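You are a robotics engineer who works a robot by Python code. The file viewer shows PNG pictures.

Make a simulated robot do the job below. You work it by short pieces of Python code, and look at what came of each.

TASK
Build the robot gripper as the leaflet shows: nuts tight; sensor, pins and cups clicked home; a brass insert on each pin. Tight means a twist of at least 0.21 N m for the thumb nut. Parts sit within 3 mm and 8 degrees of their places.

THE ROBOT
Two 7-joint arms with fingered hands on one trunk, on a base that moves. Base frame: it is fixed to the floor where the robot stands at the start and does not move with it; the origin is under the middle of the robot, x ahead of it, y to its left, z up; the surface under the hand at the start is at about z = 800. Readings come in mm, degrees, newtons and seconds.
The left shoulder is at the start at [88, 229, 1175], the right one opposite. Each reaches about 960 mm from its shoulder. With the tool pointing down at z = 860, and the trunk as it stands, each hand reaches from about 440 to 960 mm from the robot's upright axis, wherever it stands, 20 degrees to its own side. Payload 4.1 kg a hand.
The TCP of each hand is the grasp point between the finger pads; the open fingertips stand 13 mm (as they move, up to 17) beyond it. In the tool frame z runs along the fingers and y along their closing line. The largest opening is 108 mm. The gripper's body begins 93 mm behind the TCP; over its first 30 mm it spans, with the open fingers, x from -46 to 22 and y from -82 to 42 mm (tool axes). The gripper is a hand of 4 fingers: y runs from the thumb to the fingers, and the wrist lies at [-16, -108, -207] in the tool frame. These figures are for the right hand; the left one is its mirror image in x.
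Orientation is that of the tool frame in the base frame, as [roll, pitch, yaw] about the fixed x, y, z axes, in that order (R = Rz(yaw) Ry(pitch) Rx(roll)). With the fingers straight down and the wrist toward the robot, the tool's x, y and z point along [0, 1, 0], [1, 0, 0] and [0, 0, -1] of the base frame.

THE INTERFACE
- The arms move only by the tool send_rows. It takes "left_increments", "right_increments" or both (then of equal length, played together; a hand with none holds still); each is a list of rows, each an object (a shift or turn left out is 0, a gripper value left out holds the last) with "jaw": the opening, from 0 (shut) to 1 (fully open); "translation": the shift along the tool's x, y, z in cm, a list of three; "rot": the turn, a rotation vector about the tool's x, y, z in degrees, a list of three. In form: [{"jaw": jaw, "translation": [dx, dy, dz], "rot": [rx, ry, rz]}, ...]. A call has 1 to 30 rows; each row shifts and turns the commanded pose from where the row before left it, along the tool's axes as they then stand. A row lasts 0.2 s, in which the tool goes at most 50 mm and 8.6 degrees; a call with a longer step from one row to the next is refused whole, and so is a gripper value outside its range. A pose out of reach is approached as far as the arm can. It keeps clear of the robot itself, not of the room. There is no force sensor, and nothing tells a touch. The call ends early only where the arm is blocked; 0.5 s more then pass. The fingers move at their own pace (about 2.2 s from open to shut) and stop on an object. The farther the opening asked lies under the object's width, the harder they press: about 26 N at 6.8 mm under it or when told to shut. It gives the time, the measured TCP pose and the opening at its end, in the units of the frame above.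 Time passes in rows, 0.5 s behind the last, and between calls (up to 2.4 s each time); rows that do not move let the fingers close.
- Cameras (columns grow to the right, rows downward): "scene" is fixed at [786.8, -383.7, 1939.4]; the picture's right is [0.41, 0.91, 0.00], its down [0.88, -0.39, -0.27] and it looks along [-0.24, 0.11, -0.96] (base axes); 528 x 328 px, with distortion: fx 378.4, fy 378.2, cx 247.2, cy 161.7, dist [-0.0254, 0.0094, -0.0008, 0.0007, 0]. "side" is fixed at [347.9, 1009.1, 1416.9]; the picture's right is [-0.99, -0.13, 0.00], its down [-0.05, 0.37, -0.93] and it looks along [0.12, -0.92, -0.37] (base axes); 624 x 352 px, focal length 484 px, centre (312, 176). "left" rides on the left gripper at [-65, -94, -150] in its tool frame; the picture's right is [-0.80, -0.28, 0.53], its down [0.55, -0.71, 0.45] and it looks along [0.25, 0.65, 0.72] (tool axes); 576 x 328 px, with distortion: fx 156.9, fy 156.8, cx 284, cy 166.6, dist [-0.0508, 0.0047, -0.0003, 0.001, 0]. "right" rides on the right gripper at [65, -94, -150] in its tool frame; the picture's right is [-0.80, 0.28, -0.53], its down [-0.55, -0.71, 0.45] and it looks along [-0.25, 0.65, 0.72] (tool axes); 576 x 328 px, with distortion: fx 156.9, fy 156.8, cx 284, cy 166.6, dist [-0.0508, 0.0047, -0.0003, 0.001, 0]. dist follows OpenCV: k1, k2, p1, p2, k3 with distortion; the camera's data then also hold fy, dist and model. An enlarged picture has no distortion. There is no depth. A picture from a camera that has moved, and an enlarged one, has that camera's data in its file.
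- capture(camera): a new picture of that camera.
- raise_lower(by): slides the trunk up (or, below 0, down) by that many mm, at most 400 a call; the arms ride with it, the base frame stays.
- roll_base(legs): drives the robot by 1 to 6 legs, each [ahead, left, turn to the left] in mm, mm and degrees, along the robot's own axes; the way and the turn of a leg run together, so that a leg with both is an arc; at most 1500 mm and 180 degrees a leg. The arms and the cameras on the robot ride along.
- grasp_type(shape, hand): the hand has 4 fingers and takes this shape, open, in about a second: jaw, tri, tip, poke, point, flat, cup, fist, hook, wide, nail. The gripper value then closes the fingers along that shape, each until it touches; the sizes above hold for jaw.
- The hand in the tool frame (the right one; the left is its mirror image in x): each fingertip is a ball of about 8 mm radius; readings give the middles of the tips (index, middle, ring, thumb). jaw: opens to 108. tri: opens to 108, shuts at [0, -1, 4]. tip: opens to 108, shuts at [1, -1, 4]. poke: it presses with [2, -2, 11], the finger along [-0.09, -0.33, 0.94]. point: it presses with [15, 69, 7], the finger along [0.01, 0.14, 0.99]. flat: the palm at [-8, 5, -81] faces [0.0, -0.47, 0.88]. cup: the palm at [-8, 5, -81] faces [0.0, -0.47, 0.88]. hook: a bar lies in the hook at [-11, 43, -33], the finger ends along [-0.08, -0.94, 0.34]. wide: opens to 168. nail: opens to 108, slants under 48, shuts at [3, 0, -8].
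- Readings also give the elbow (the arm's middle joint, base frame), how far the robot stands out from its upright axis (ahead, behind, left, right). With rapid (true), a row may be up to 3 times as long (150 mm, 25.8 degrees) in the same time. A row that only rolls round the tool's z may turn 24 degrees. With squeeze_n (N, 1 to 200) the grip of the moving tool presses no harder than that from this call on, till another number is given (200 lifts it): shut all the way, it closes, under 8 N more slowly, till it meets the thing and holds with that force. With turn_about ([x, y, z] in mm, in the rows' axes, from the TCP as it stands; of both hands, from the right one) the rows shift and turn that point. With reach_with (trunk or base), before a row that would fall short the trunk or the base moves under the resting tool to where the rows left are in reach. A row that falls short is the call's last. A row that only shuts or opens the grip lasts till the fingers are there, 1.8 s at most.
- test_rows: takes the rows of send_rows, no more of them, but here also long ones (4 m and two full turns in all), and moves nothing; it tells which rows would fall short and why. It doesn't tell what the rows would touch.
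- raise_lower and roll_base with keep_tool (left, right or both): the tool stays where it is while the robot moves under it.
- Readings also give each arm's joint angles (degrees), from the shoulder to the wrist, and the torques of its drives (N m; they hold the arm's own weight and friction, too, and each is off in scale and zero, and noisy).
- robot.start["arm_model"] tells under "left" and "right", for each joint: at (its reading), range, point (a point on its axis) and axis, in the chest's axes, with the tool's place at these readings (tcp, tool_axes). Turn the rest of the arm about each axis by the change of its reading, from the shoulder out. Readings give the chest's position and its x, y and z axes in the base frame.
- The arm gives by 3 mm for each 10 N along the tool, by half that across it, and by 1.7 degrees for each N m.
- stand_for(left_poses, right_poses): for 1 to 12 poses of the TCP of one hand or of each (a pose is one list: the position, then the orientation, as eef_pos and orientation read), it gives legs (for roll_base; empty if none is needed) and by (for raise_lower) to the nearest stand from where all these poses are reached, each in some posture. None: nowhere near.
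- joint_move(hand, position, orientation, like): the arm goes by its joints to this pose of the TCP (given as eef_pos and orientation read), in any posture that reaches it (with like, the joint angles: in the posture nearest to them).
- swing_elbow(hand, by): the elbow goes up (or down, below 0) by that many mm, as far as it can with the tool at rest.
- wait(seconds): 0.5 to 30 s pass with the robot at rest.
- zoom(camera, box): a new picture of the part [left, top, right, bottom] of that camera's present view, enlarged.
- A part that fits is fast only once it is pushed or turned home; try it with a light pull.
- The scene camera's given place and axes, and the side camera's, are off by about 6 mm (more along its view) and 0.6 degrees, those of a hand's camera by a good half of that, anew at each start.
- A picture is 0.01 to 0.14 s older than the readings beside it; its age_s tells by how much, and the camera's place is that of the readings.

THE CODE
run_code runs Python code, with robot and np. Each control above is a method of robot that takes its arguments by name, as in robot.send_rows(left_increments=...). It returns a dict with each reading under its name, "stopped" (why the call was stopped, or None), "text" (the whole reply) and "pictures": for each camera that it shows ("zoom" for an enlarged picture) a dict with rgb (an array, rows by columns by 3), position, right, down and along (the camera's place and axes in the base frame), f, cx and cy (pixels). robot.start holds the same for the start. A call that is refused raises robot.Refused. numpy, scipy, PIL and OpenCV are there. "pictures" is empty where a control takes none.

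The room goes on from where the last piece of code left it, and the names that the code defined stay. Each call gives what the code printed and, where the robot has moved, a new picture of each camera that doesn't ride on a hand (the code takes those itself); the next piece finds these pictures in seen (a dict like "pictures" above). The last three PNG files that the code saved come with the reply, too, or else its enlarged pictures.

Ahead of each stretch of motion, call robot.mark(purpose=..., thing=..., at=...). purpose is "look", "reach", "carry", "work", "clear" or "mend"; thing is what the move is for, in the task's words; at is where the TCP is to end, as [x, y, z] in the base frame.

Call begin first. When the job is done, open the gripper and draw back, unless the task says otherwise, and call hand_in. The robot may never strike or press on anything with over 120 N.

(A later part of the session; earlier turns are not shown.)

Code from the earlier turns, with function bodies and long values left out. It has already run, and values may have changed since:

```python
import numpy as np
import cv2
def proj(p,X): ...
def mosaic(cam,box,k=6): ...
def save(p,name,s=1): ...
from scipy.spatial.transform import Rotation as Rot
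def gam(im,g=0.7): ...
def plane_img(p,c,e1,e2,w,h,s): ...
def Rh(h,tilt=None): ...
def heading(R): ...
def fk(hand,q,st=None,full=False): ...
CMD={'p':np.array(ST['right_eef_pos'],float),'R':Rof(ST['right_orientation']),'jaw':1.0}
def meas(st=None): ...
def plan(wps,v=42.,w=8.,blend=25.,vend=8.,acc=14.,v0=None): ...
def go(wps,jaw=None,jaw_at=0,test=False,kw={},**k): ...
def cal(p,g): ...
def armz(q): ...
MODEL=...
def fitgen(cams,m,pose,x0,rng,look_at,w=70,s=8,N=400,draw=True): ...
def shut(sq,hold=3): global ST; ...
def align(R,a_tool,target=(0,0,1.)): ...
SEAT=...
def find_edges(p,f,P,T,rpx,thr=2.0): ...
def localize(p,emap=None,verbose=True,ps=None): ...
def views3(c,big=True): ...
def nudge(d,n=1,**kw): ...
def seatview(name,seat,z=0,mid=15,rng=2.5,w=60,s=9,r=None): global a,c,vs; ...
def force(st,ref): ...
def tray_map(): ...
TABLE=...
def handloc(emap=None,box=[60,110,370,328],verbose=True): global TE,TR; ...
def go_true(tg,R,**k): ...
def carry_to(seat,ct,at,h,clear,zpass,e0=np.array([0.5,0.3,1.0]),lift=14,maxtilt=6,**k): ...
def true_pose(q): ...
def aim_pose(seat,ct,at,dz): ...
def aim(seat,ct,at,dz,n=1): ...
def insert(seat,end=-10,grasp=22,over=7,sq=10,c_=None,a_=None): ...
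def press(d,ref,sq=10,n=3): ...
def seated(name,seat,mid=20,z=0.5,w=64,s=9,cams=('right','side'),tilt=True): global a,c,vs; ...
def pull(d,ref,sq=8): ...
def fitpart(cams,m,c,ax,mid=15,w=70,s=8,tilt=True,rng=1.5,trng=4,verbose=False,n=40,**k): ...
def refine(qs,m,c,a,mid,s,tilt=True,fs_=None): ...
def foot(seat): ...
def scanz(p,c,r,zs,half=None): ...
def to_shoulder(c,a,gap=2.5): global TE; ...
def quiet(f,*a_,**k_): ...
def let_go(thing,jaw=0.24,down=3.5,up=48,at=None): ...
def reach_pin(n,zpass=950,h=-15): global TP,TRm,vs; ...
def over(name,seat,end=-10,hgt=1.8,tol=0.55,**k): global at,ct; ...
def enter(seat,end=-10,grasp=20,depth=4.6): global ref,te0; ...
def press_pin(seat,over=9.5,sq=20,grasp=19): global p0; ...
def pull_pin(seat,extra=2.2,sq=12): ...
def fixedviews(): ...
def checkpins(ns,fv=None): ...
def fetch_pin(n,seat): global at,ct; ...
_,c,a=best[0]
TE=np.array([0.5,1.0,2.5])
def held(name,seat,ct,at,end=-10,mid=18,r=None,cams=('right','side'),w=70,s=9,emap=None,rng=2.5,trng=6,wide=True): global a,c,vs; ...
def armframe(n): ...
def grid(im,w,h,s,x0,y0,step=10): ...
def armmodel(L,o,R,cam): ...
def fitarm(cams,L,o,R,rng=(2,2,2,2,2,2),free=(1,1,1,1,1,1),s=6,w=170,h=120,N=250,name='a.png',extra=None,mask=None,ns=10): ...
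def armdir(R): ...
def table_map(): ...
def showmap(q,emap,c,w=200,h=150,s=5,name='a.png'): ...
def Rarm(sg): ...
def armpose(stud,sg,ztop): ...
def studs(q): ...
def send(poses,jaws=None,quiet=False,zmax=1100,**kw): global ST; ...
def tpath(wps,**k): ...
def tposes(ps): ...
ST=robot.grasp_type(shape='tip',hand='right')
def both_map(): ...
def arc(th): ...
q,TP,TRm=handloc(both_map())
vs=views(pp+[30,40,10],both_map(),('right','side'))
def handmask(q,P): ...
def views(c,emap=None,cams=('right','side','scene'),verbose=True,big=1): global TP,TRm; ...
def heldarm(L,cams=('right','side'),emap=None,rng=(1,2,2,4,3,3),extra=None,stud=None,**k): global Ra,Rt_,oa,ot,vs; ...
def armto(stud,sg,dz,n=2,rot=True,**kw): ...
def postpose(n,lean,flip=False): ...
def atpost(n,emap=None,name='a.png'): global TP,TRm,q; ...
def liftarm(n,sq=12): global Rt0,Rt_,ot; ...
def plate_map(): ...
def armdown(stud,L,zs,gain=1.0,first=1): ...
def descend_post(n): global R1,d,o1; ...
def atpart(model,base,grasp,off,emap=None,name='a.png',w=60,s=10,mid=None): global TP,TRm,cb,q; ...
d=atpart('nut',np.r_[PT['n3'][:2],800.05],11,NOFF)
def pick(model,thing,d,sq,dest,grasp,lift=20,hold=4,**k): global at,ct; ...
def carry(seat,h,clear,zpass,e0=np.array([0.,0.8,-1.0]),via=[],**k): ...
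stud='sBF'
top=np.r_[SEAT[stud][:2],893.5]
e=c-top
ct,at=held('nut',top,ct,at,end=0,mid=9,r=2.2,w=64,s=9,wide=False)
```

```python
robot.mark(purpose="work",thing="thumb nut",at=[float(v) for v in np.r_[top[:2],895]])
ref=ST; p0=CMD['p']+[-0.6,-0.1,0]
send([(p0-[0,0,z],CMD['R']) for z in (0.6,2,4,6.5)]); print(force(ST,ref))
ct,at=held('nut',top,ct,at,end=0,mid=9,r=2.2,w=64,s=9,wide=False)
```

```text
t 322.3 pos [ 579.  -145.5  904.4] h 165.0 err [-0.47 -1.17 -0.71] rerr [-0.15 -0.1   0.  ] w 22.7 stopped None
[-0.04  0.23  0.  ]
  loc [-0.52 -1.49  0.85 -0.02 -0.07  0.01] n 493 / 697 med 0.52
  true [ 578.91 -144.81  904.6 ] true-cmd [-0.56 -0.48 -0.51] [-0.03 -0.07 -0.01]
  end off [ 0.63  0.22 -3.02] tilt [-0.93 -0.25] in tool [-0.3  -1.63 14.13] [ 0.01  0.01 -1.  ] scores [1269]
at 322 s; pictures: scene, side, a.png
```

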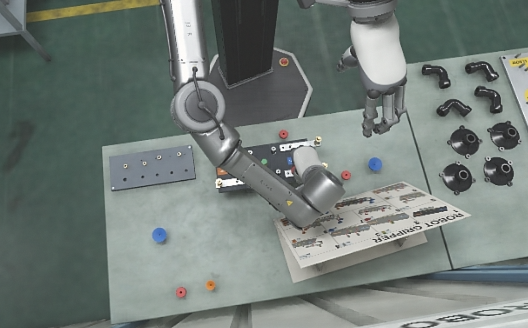

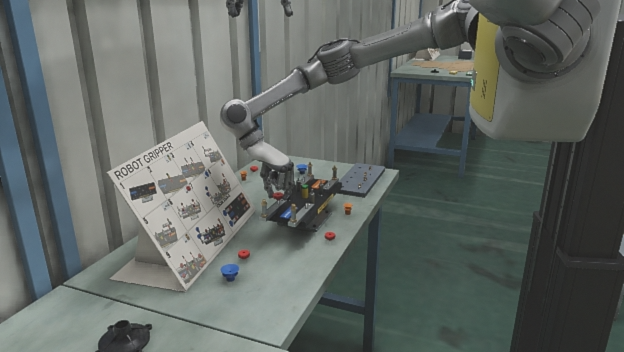

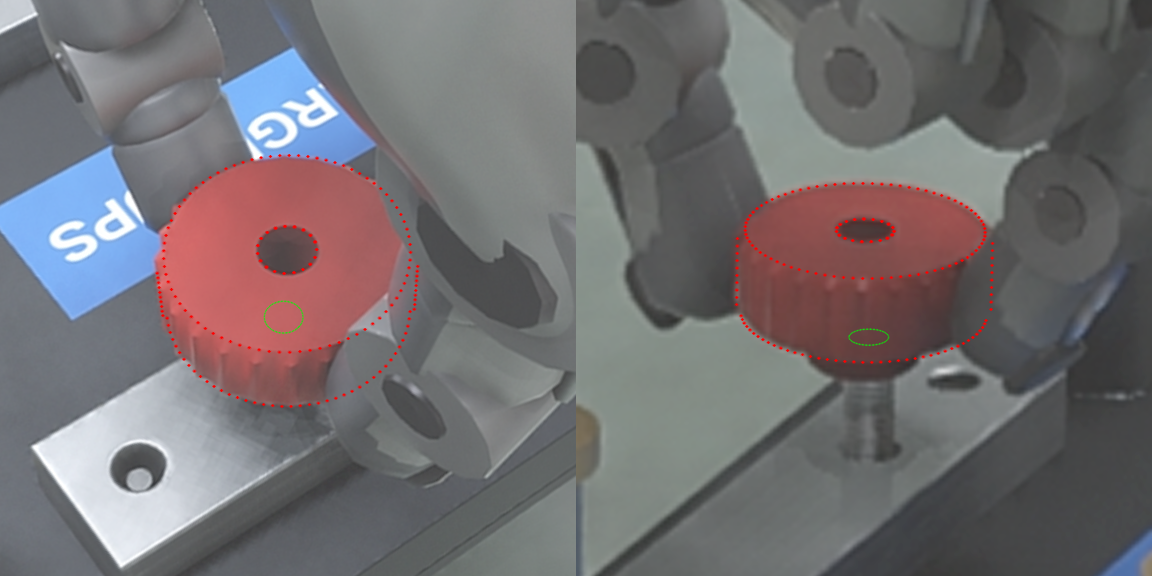

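```python
p0=CMD['p']+[-0.4,-0.1,0]
send([(p0-[0,0,z],CMD['R']) for z in (2,4.5,7)]); print(force(ST,ref))
seat=np.r_[top[:2],880.0]
ct,at=held('nut',seat,ct,at,end=0,mid=9,w=64,s=9,wide=False)
```

```text
t 323.4 pos [ 580.2 -145.   897.5] h 165.0 err [ 1.13 -0.57 -0.61] rerr [-0.15 -0.1   0.  ] w 23.0 stopped None
[ 1.83  2.73 -2.72]
  loc [-0.38 -1.69  0.55 -0.1  -0.08 -0.03] n 485 / 688 med 0.52
  true [ 578.56 -144.72  897.83] true-cmd [-0.51 -0.28 -0.28] [-0.06 -0.07 -0.05]
  end off [-0.    0.15  3.96] tilt [-0.1  -0.53] in tool [-0.08 -1.4  13.87] [ 0.01 -0.01 -1.  ] scores [1250]
at 323 s; pictures: scene, side, a.png
```

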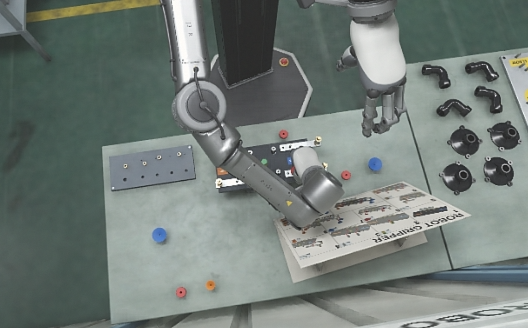

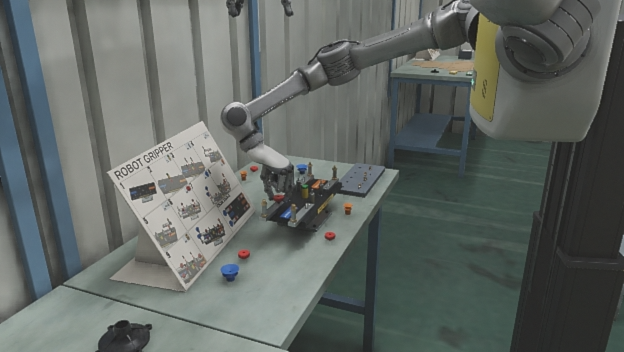

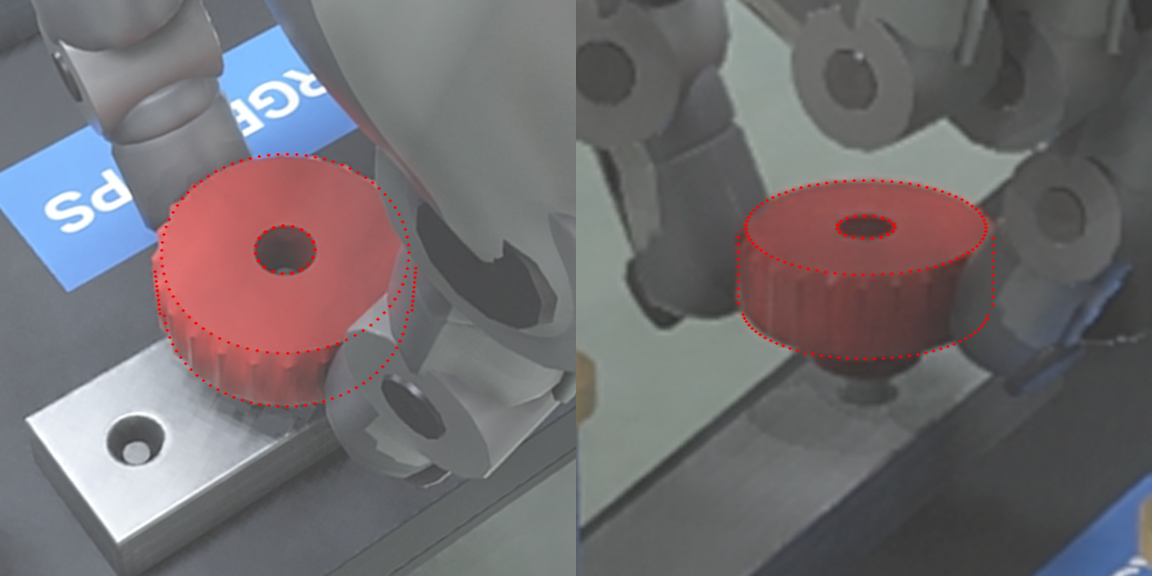

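```python
def turn(deg,piv,step=15,dz=0,dxy=(0,0),jaws=None,ramp=True,quiet=False,**kw):
    """turn the hand about the vertical through the tool point piv; deg<0 is clockwise from above"""
    n=max(1,int(np.ceil(abs(deg)/step))+(1 if ramp else 0)); w=np.ones(n)
    if ramp and n>2: w[0]=w[-1]=0.5
    t=np.cumsum(w)/w.sum(); P=CMD['p']+CMD['R']@piv; ps=[]
    for f in t:
        R=Rot.from_euler('z',deg*f,degrees=True).as_matrix()@CMD['R']; ps.append((P+np.r_[dxy,dz]*f-R@piv,R))
    js=None if jaws is None else (list(jaws)+[None]*n)[:n]
    return send(ps,js,quiet=quiet,**kw)
def nutz(cams=('right','side'),z=None,name='a.png'):
    global vs,c,a
    z=c[2] if z is None else z
    vs=views(seat+[0,0,12],None,cams,verbose=False)
    x,c,a,qs=fitgen(vs,MODEL['nut'],lambda x:(np.r_[seat[:2]+x[:2],x[2]],np.array([0,0,1.])),[0,0,z-0.5],[.3,.3,2.0],seat+[0,0,12],w=64,s=9,N=120)
    t=TRm.T@(c+[0,0,11]-TP); print('  nut',c-seat,'in tool',t,'h %.0f'%heading(TRm),'TE',TE,'tips',ST['right_fingertips'][0],ST['right_fingertips'][3],'tq',ST['right_joint torques'][4:])
    if name: save(np.hstack([q_['rgb'] for q_ in qs]),name)
    return t
piv=np.array([-0.1,-1.4,3]); nudge([0,0,-1.2],quiet=True)
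try: turn(-90,piv,dz=-0.4)
except robot.Refused as e: print('refused',e)
print(ST['right_joint angles']); nutz()
```

```text
t 326.0 pos [ 581.5 -142.8  897.8] h 75.1 err [0.76 0.52 1.29] rerr [ 0.12 -0.22  0.1 ] w 22.5 stopped None
[54.2, 52.6, -79.0, 82.9, -72.7, 35.7, 126.8]
  nut [-0.29 -0.08  3.84] in tool [ 0.48 -3.15  2.12] h 75 TE [0.24 0.94 0.44] tips [1.0, 16.3, 4.0] [-1.6, -21.4, 2.8] tq [1.43, -0.88, 0.0]
at 326 s; pictures: scene, side, a.png
```

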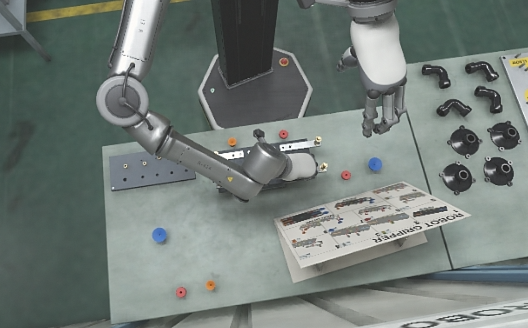

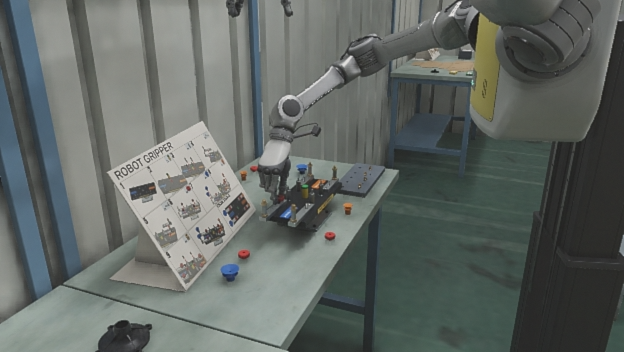

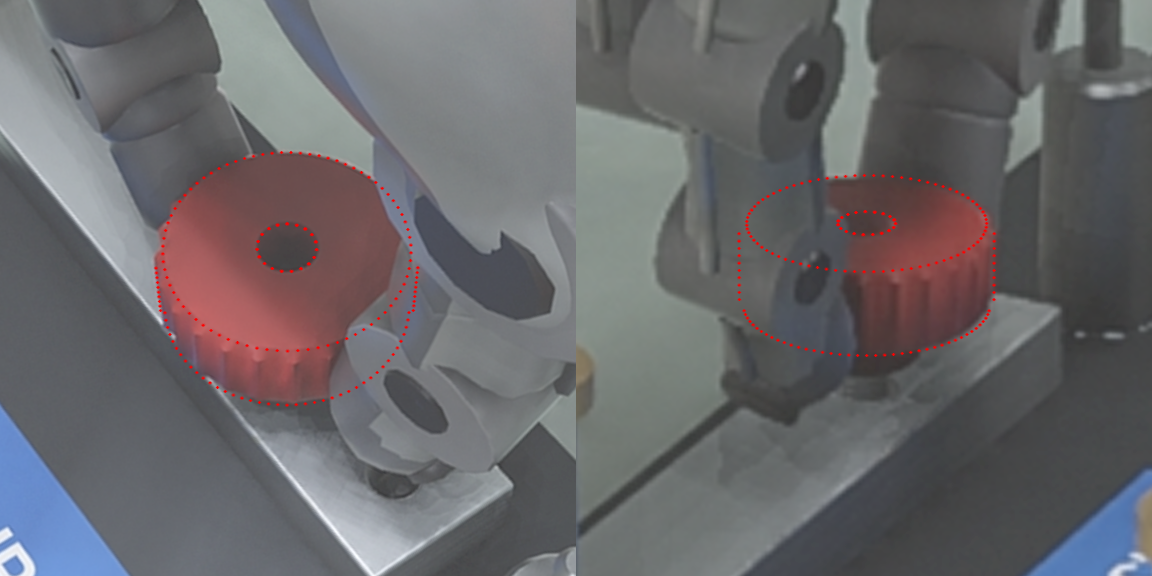

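```python
turn(-135,np.array([0,-1.8,3]),step=20,dz=-0.4); print(ST['right_joint angles'],ST['right_elbow']); nutz()
```

```text
t 329.5 pos [ 580.1 -146.7  896.1] h -59.7 err [-1.06 -0.05 -0.01] rerr [-0.22 -0.15  0.3 ] w 21.5 stopped None
[64.7, 35.5, -95.8, 107.5, 44.9, -100.6, 153.4] [427.9, -371.1, 1228.5]
  nut [0.08 0.23 3.58] in tool [ 0.3  -1.85  1.92] h -59 TE [-0.41 -0.1   0.39] tips [0.8, 17.3, 3.6] [-0.4, -20.1, 2.2] tq [-1.05, -0.11, 0.0]
at 329 s; pictures: scene, side, a.png
```

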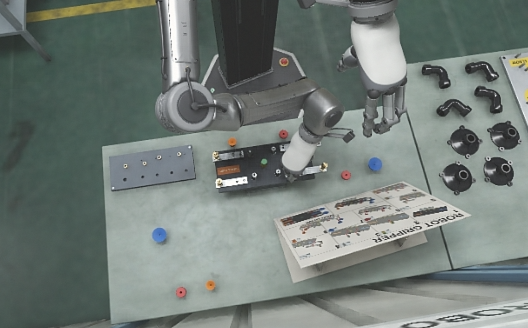

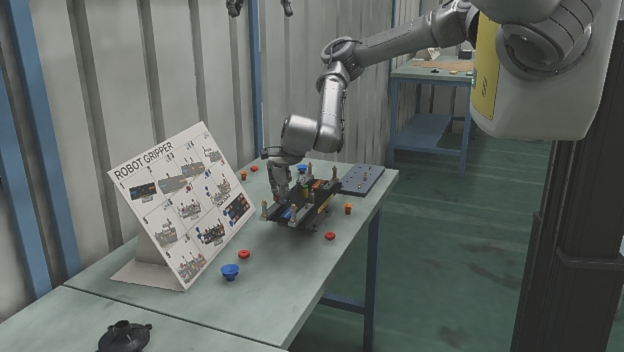

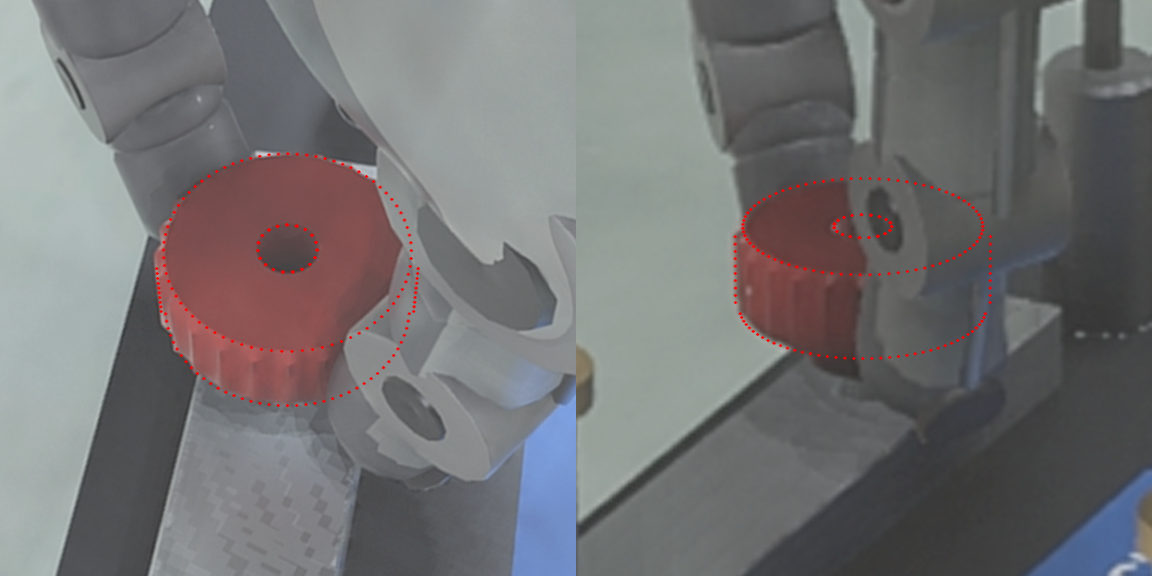

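```python
zn=c[2]-0.2
def tipon(zn,press=5.5,r=9.5,jaw=0.22,iy=18.6):
    """from the pinch round the nut to the index tip resting on its top"""
    global ref
    R=CMD['R']; ctr=np.r_[seat[:2],zn+16]-TE; p1=CMD['p'].copy(); p2=np.r_[p1[:2],ctr[2]+13.3+3]; p3=ctr-R@[0.3,iy-r,13.3]
    send([(p1,R),(p1,R),(p1+(p2-p1)*0.45,R),(p2,R),(np.r_[(p2+p3)[:2]/2,p2[2]+1],R),(np.r_[p3[:2],p2[2]],R)],[0.33,None,None,None,jaw,None],quiet=True); ref=ST
    send([(p3,R),(p3-[0,0,press*0.5],R),(p3-[0,0,press],R)])
    print('  F',force(ST,ref),'index',ST['right_fingertips'][0],'thumb',ST['right_fingertips'][3])
tipon(zn)
t=nutz(z=zn+0.5)
```

```text
t 333.1 pos [ 576.5 -137.3  912.4] h -59.8 err [0.91 0.17 5.57] rerr [-0.34 -0.34  0.2 ] w 23.8 stopped None
  F [  0.62   2.16 -10.27] index [0.7, 17.0, 4.4] thumb [-1.1, -19.2, 2.6]
  nut [-0.02  0.35  3.63] in tool [-1.07  7.66 18.15] h -60 TE [ 1.23 -0.2   5.89] tips [0.7, 17.0, 4.4] [-1.1, -19.2, 2.6] tq [0.17, 0.92, -0.08]
at 333 s; pictures: scene, side, a.png
```

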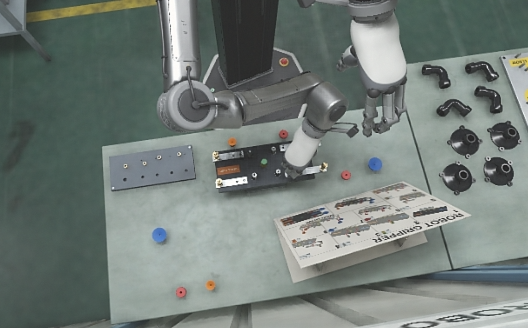

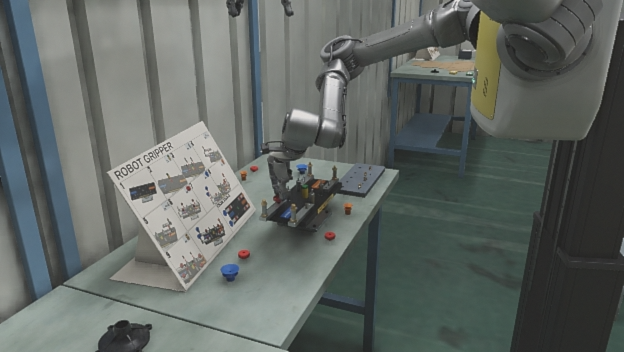

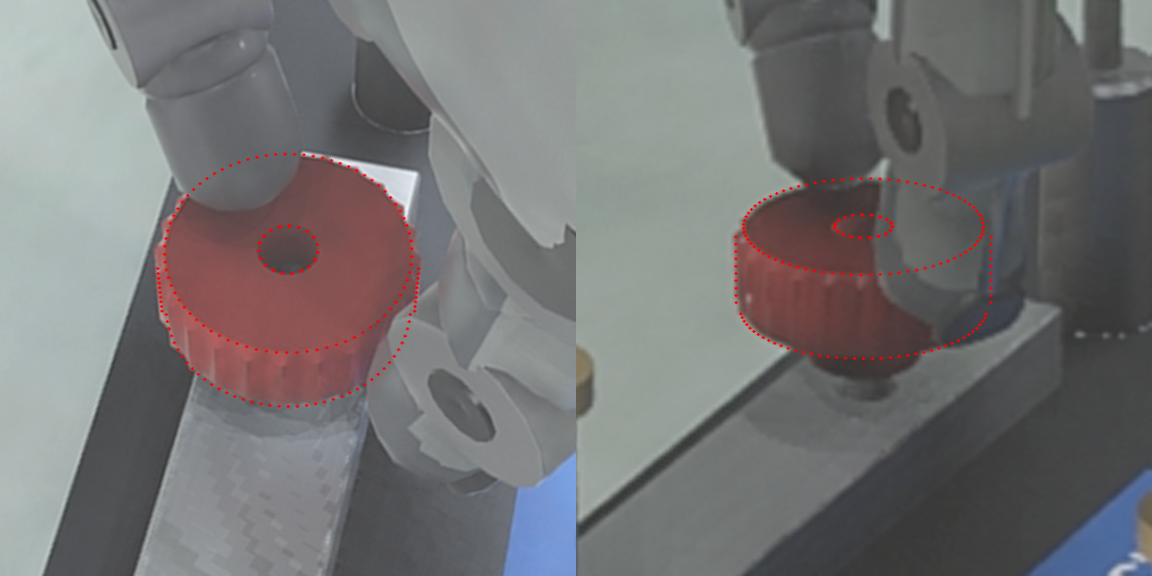

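```python
def crank(turns,t,r=9.2,rows=10,dz0=0,pitch=1.0,ctr=None):
    global CR
    R=CMD['R']
    if ctr is None:
        off=TRm@(np.array(ST['right_fingertips'][0])*[1,1,0]-t*[1,1,0]); off[2]=0; ctr=CMD['p']-off
    else: ctr=np.r_[ctr[:2],CMD['p'][2]]; off=CMD['p']-ctr
    a0=np.arctan2(off[1],off[0]); n=int(round(turns*rows)); ps=[]; CR=ctr
    for i in range(1,n+1):
        f=i/n; an=a0-2*np.pi*turns*f; ps.append((ctr+[r*np.cos(an),r*np.sin(an),dz0*min(1,i/2)-pitch*turns*f],R))
    send(ps); print('  F',force(ST,ref))
crank(2,t,dz0=1.0); t=nutz(z=zn-0.7)
```

```text
t 337.5 pos [ 573.9 -135.2  910. ] h -60.0 err [-1.49  2.04  4.17] rerr [-0.34 -0.34 -0.  ] w 21.7 stopped None
  F [  6.7   -0.98 -10.82]
  nut [0.   0.04 3.51] in tool [ 0.41 11.12 15.74] h -60 TE [-1.44  1.52  4.33] tips [1.0, 11.4, 2.3] [-1.1, -19.2, 2.6] tq [-1.07, 0.55, 0.17]
at 337 s; pictures: scene, side, a.png
```

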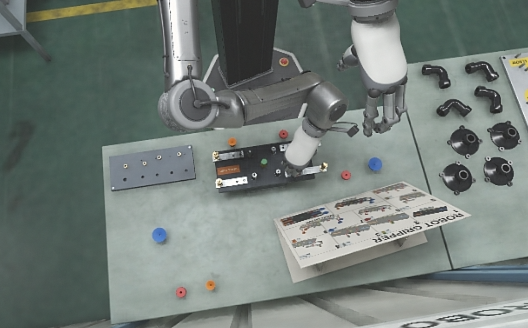

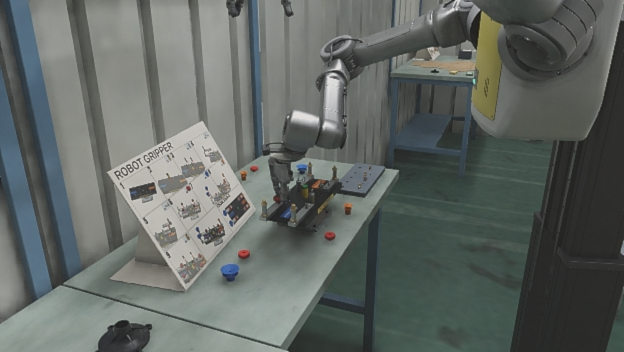

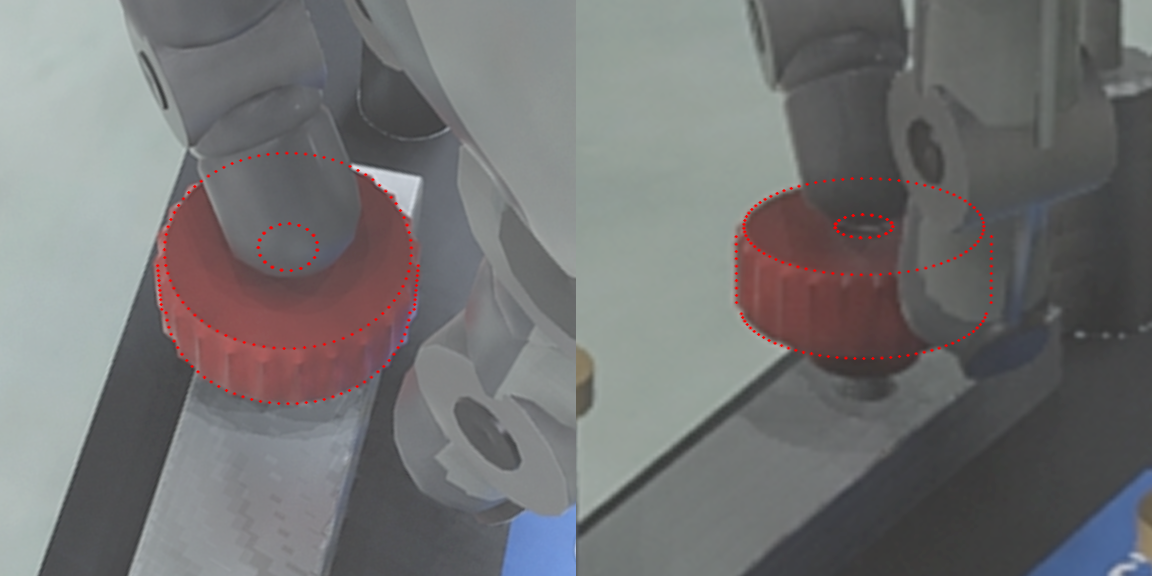

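```python
def sweep(path,step=22,ramp=(0.45,),**kw):
    """path: list of (heading, pivot position); the pivot PIV is a point of the tool"""
    hs=np.array([p_[0] for p_ in path],float); Ps=np.array([p_[1] for p_ in path]); s_=np.abs(hs-hs[0]); tot=s_[-1]
    n=int(np.ceil((tot-2*step*sum(ramp))/step))+2*len(ramp); w=np.ones(n); w[:len(ramp)]=ramp; w[n-len(ramp):]=ramp[::-1]; x=np.cumsum(w)/w.sum()*tot; ps=[]
    for v in x:
        R=Rh(hs[0]+np.sign(hs[-1]-hs[0])*v); ps.append((np.array([np.interp(v,s_,Ps[:,j]) for j in range(3)])-R@PIV,R))
    return ps
PIV=np.array([0.1,-1.3,0]); zn=883.5
robot.mark(purpose="work",thing="thumb nut",at=[float(v) for v in np.r_[seat[:2],zn+15]])
p0=CMD['p'].copy(); R0=CMD['R']; ctr=np.r_[seat[:2],zn+11+3.6]
pre=[(p0+[0,0,4],R0),(p0+[0,0,9],R0),(np.r_[ctr[:2],p0[2]+10]-Rh(-60)@PIV,Rh(-60))]
ps=pre+sweep([(-60,np.r_[ctr[:2],p0[2]+10]),(180,np.r_[ctr[:2],p0[2]+10]),(270,ctr+[0,0,0.8])])
js=[None,0.34]+[None]*(len(ps)-2); print(len(ps))
t0=ST['t']; send(ps,js); print(ST['right_joint angles'],ST['right_elbow']); t=nutz(z=zn+0.5)
```

```text
20
Traceback (most recent call last):
  File "code178", line 15, in <module>
    t0=ST['t']; send(ps,js); print(ST['right_joint angles'],ST['right_elbow']); t=nutz(z=zn+0.5)
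                ~~~~^^^^^^^
  File "code125", line 12, in send
    ST=robot.send_rows(right_increments=rows_from(ps,js),**kw); LOG.append((ps[-1],ST))
Refused: row 16 steps farther than a row can; nothing moved
at 337 s; pictures: scene, side
```

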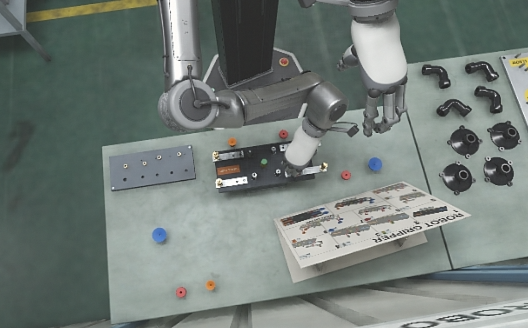

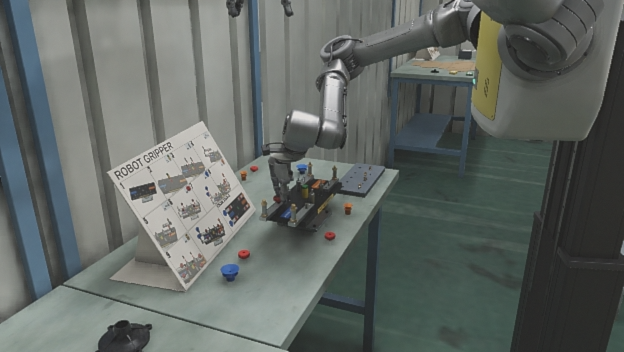

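```python
P1=np.r_[ctr[:2],0]-Rh(-60)@PIV
pre=[(p0+[0,0,4],R0),(p0+[0,0,9],R0),(P1+[0,0,p0[2]+10],Rh(-60)),(P1+[0,0,p0[2]+4],Rh(-56)),(P1+[0,0,ctr[2]+6],Rh(-50)),(P1+[0,0,ctr[2]+0.6],Rh(-44))]
ps=pre+sweep([(-44,ctr+[0,0,0.6]),(270,ctr+[0,0,0.6])],ramp=(0.55,))
js=[None,0.34]+[None]*(len(ps)-2); print(len(ps))
send(ps,js); print(ST['right_joint angles'],ST['right_elbow']); t=nutz(z=zn+0.5)
```

```text
22
 t 342.4 pos [ 580.1 -145.5  897.6] h -89.7 err [ 0.2   1.03 -1.1 ] rerr [-0.2 -0.1  0.3] w 35.6 stopped None
[91.9, 20.8, -126.0, 74.1, -85.6, 74.7, -20.5] [476.6, -235.3, 1361.8]
  nut [-0.13  0.04  3.84] in tool [ 0.46 -1.74  3.68] h -90 TE [-0.5  -0.37 -0.17] tips [0.0, 26.6, 4.6] [-1.7, -25.8, 3.4] tq [0.53, 0.9, 0.06]
at 342 s; pictures: scene, side, a.png
```

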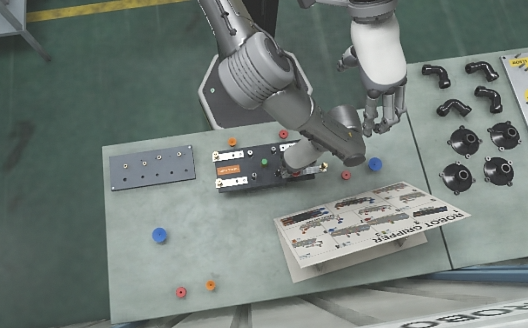

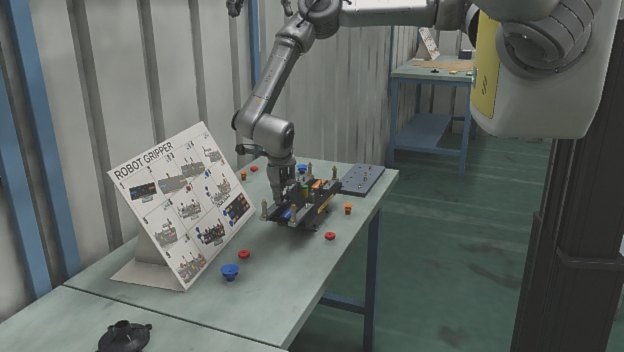

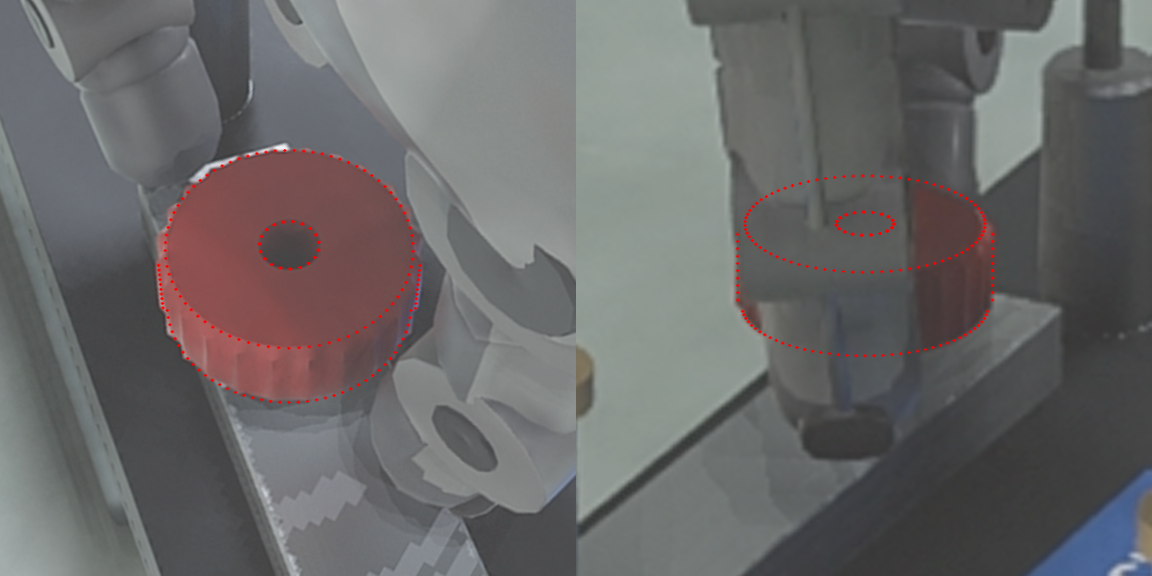

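```python
ref=ST; shut(14,3)
ctr=np.r_[seat[:2]+[0.4,0.2],zn+11+3.6-1.6]
send([(ctr-CMD['R']@PIV,CMD['R'])]+sweep([(270,ctr),(191,ctr-[0,0,0.2])],ramp=(0.55,)))
t=nutz(z=zn+0.5,name='b.png')
def profile(name='a.png',h=90,w=130):
    sd=cal(mosaic('side',np.r_[proj(cal(seen['side'],'side'),seat+[0,0,35])-[30,30],proj(cal(seen['side'],'side'),seat+[0,0,35])+[30,30]]),'side')
    y=TRm[:,1].copy(); y[2]=0; o_=np.r_[seat[:2],TP[2]]
    im=grid(gam(plane_img(sd,o_+[0,0,25],y,[0,0,-1.],w,h,9),0.6),w,h,9,0,25,10)
    for x in (-46,-42,42,46): cv2.line(im,(int((x+w/2)*9),30),(int((x+w/2)*9),h*9),(0,255,0),1)
    save(im,name)
profile()
```

```text
shut t 344.3 pos [ 580.3 -145.6  897.2] h -89.8 err [ 0.4   0.93 -1.5 ] rerr [-0.2 -0.1  0.2] w 22.1 stopped None
  tips [[0.3, 16.8, 4.0], [-8.7, -4.3, -61.8], [-26.2, -5.9, -70.1], [-1.0, -19.7, 3.6]]
 t 346.0 pos [ 579.6 -144.2  895.4] h -168.8 err [ 0.5   0.98 -0.9 ] rerr [-0.26 -0.25  0.2 ] w 22.4 stopped None
  nut [-0.04 -0.13  3.19] in tool [ 0.18 -1.52  2.1 ] h -169 TE [-0.68 -0.28 -0.02] tips [0.3, 16.8, 4.0] [-1.0, -19.7, 3.6] tq [0.78, 0.14, -0.07]
at 346 s; pictures: scene, side, b.png, a.png
```

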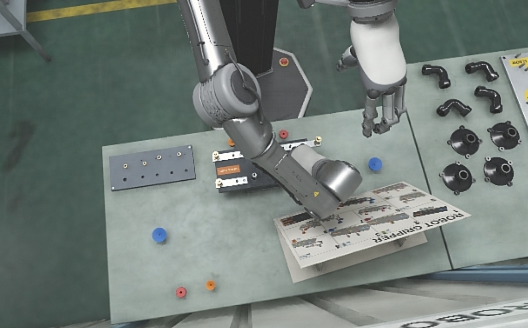

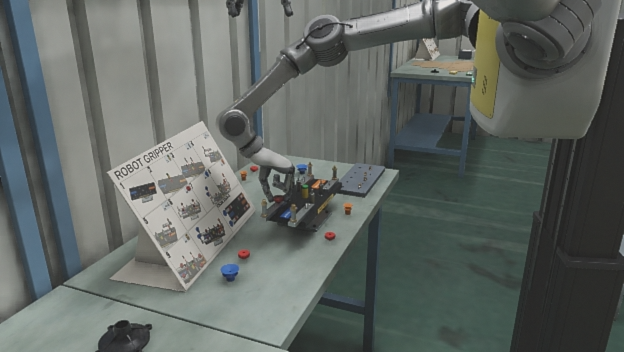

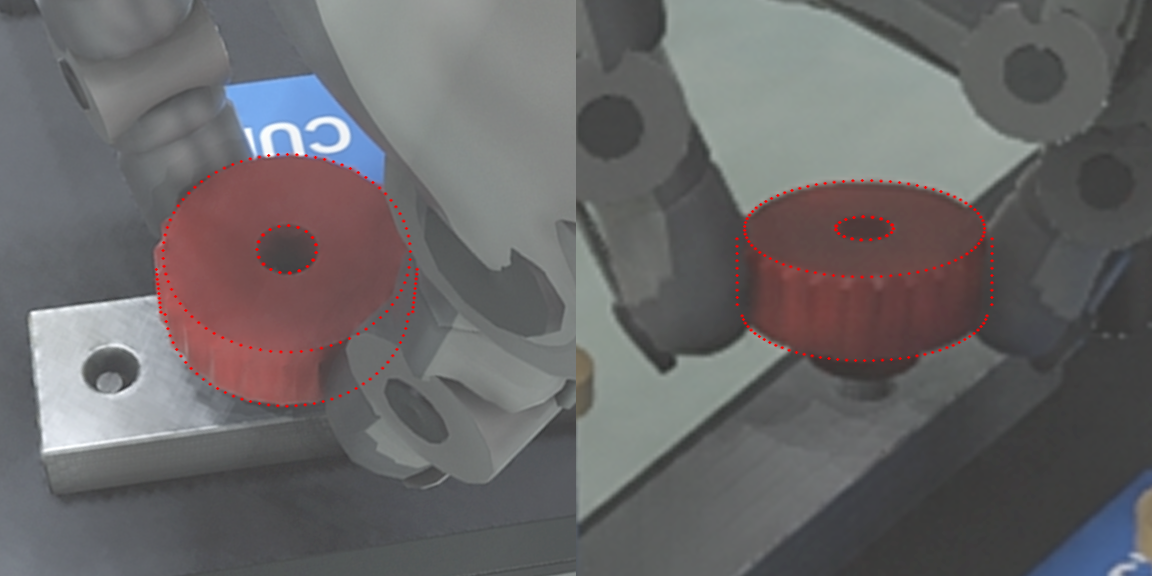

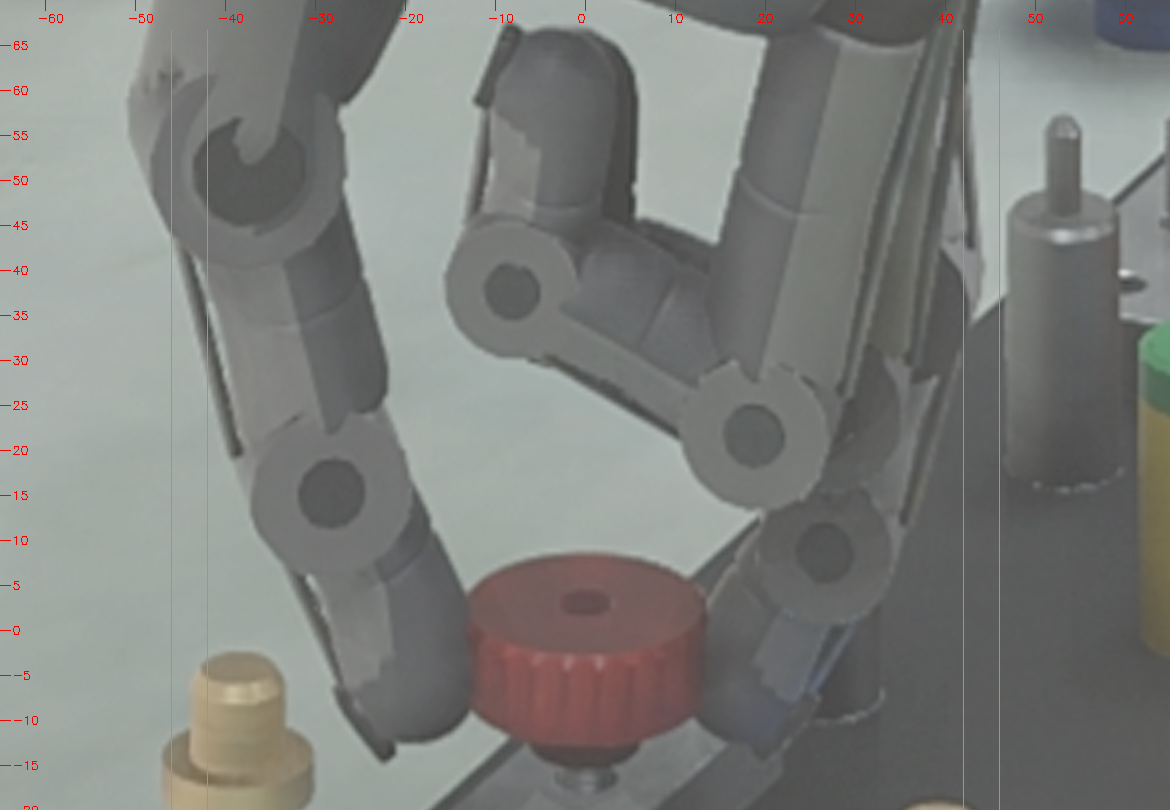

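```python
ctr=CMD['p']+CMD['R']@PIV
send(sweep([(191,ctr),(75,ctr+[-0.7,-0.9,-0.3]),(-68,ctr+[-0.2,-0.2,-0.7])],ramp=(0.55,))); print(ST['right_joint angles'])
t=nutz(z=zn,name='b.png')
```

```text
t 349.1 pos [ 578.9 -146.   894.4] h -68.0 err [-1.69  0.47 -1.2 ] rerr [ 0.17 -0.15  0.  ] w 20.1 stopped None
[73.6, 33.4, -104.5, 105.8, 56.9, -95.1, 165.2]
  nut [-0.06  0.24  2.63] in tool [ 0.21 -2.35  1.79] h -68 TE [ 0.04 -0.77 -0.18] tips [0.0, 15.8, 3.9] [-1.0, -19.7, 3.6] tq [-1.03, -0.25, 0.0]
at 349 s; pictures: scene, side, b.png
```

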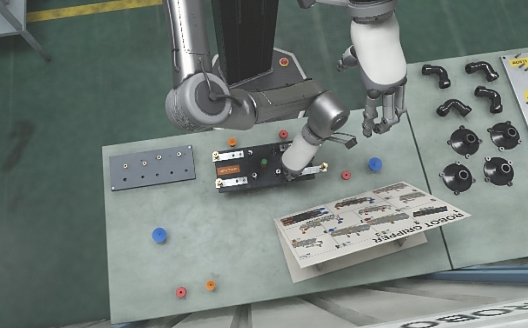

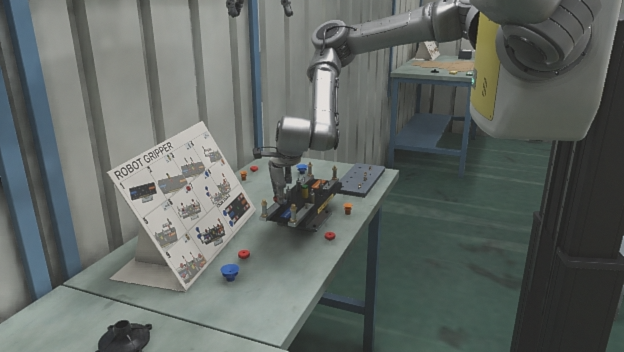

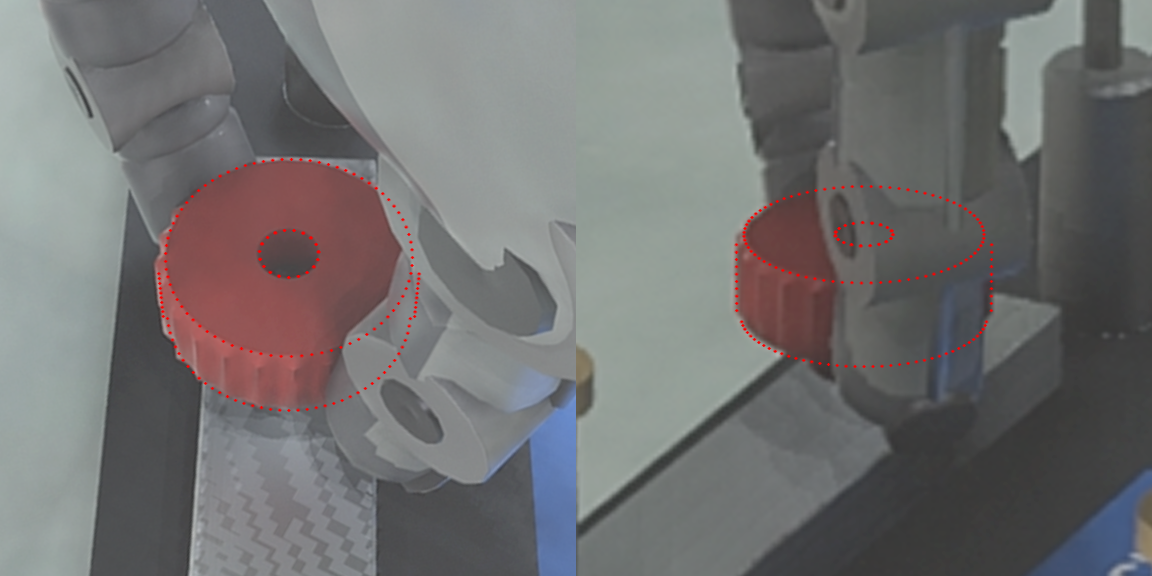

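```python
OFFH={280:(0.4,0.2),191:(0.4,0.2),75:(-0.3,-0.7),-68:(0.2,0.2)}
def axis(h,z):
    hs=sorted(OFFH); return np.r_[seat[:2]+[np.interp(h,hs,[OFFH[k][i] for k in hs]) for i in (0,1)],z]
def back(h0,h1,zn,jaw=0.33):
    z=880+zn+11+3.9+0.3; p,R=CMD['p'],CMD['R']
    ps=[(p+[0,0,0.8],R),(axis(h0,z)-Rh(h0)@PIV,Rh(h0))]+sweep([(h,axis(h,z)) for h in [h0]+[k for k in sorted(OFFH) if h0<k<h1]+[h1]],step=23,ramp=(0.55,))
    send(ps,[jaw]+[None]*(len(ps)-1),quiet=True)
def screw(h0,h1,zn,sq=14,hold=2,press=1.5,step=23,**kw):
    global ST
    if sq: ST=robot.send_rows(right_increments=[{'jaw':0.0}]+[{}]*hold,squeeze_n=sq); CMD['jaw']=0
    zz=lambda h:880+max(0,zn-(h0-h)/360)+11+3.9+0.3-press
    send([(axis(h0,zz(h0))-Rh(h0)@PIV,Rh(h0))]+sweep([(h,axis(h,zz(h))) for h in [h0]+[k for k in sorted(OFFH)[::-1] if h1<k<h0]+[h1]],step=step,ramp=(0.55,)),quiet=True,**kw)
zn=2.65
for i in range(2):
    back(-68,280,zn); screw(280,-68,zn); t=nutz(z=880+zn-0.5); zn=c[2]-880; print(ST['t'],zn)
```

```text
nut [-0.09  0.04  1.51] in tool [-0.05 -1.28  1.4 ] h -68 TE [-0.16 -0.08 -1.48] tips [0.1, 16.8, 4.7] [-0.7, -20.2, 3.0] tq [-0.83, -0.57, 0.08]
360.2 1.5051186706116368
  nut [ 0.18 -0.46  0.26] in tool [-0.12 -0.71  1.79] h -68 TE [-0.05 -0.03 -1.19] tips [0.1, 17.5, 3.6] [-1.1, -19.3, 2.8] tq [-0.78, -0.77, 0.03]
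371.4 0.26435745196965854
at 371 s; pictures: scene, side, a.png
```

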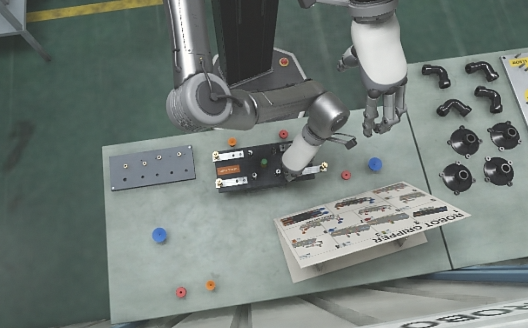

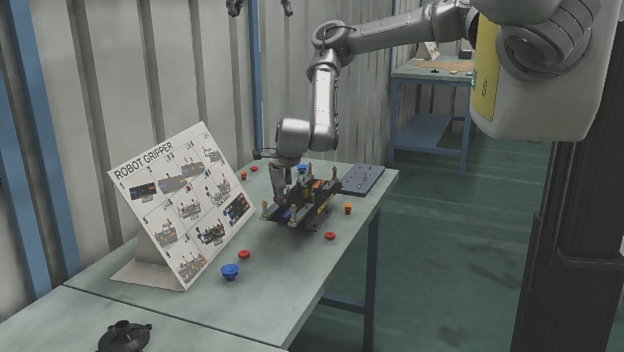

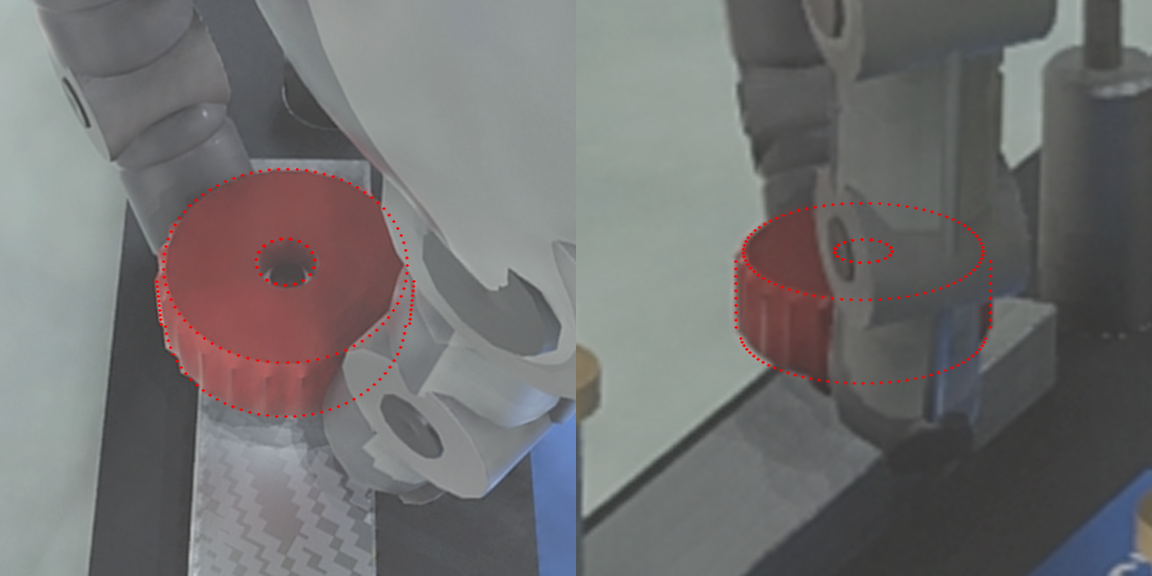

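```python
def wrench(st,ref):
    p,R,pts,axs=fk('right',st['right_joint angles'],st,True); J=np.hstack([np.cross(axs,p-pts)/1000,axs]); w=np.array([.5,.5,.4,.3,.12,.1,.06])
    return np.linalg.lstsq(J/w[:,None],(np.array(st['right_joint torques'])-np.array(ref['right_joint torques']))/w,rcond=None)[0]
def knurl(n=720):
    """brightness round the knurl's upper edge against the angle in the plate's frame"""
    q=vs[0]; th=np.radians(np.arange(n)*360/n); a0=np.arctan2(*(q['position']-c)[1::-1]); out=0
    for z in (8,10,12,13.5):
        P=c+np.c_[14*np.cos(th),14*np.sin(th),0*th+z]; uv=proj(q,P).astype(np.float32)
        out=out+cv2.remap(q['rgb'].astype(np.float32).sum(2),uv[None,:,0],uv[None,:,1],cv2.INTER_LINEAR)[0]
    d=(np.degrees(th-a0)+180)%360-180; w=np.exp(-((d+18)/20.)**2); from scipy.ndimage import gaussian_filter1d as gf
    hp=(out-gf(out,12,mode='wrap'))*w; f=(hp*np.exp(-24j*th)).sum()
    return (-np.degrees(np.angle(f))/24)%15,abs(f)/w.sum()
back(-68,260,0.2); ref=ST
ST=robot.send_rows(right_increments=[{'jaw':0.0}]+[{}]*6,squeeze_n=200); CMD['jaw']=0
t=nutz(z=880.7,name=None); print('knurl',knurl()); hh=260
for i in range(4):
    screw(hh,hh-50,0.1,sq=0,press=0.6,step=17); hh-=50
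    t=nutz(z=880.5,name=None if i<3 else 'a.png'); k_=knurl(); print('   knurl %.1f (%.0f); hand phase %.1f'%(k_[0],k_[1],heading(TRm)%15),'rerr z',np.degrees(Rot.from_matrix(TR).as_rotvec())[2])
    f=ST['right_fingertips']
    if abs(f[0][0]-f[3][0]-1.2)>2.5: break
```

```text
nut [0.03 0.7  0.88] in tool [ 0.43 -0.21  1.73] h -100 TE [-0.51  1.63 -1.79] tips [1.1, 18.8, 3.8] [-0.8, -19.5, 2.6] tq [0.05, 1.41, 0.03]
knurl (np.float64(4.026659712664445), np.float64(28.35269319328164))
  nut [0.03 0.05 0.51] in tool [ 0.25 -0.42  1.55] h -149 TE [ 0.32  0.42 -1.54] tips [1.4, 18.3, 3.0] [-0.8, -19.5, 2.6] tq [0.53, 1.48, 0.06]
   knurl 2.7 (10); hand phase 0.7 rerr z 0.7014830203856367
  nut [-0.1   0.04  0.37] in tool [ 0.17 -0.28  1.43] h 161 TE [ 0.66 -0.19 -1.81] tips [1.4, 18.3, 3.0] [-1.3, -18.3, 2.9] tq [1.07, 1.33, 0.1]
   knurl 13.5 (19); hand phase 10.6 rerr z 0.5708183229418533
  nut [-0.15 -0.04  0.22] in tool [ 0.1  -0.51  1.2 ] h 111 TE [ 0.2  -0.35 -2.18] tips [1.4, 18.3, 3.0] [-1.3, -18.3, 2.9] tq [1.1, 0.46, 0.09]
   knurl 8.2 (29); hand phase 5.6 rerr z 0.5908465546606237
  nut [-0.17  0.07  0.17] in tool [15.97  0.54  0.9 ] h 60 TE [12.87 -8.86 -2.17] tips [0.7, 10.2, 1.8] [0.2, -10.1, 2.2] tq [-0.42, 8.66, 1.64]
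   knurl 4.1 (14); hand phase 14.9 rerr z -0.06391533646472167
at 385 s; pictures: scene, side, a.png
```

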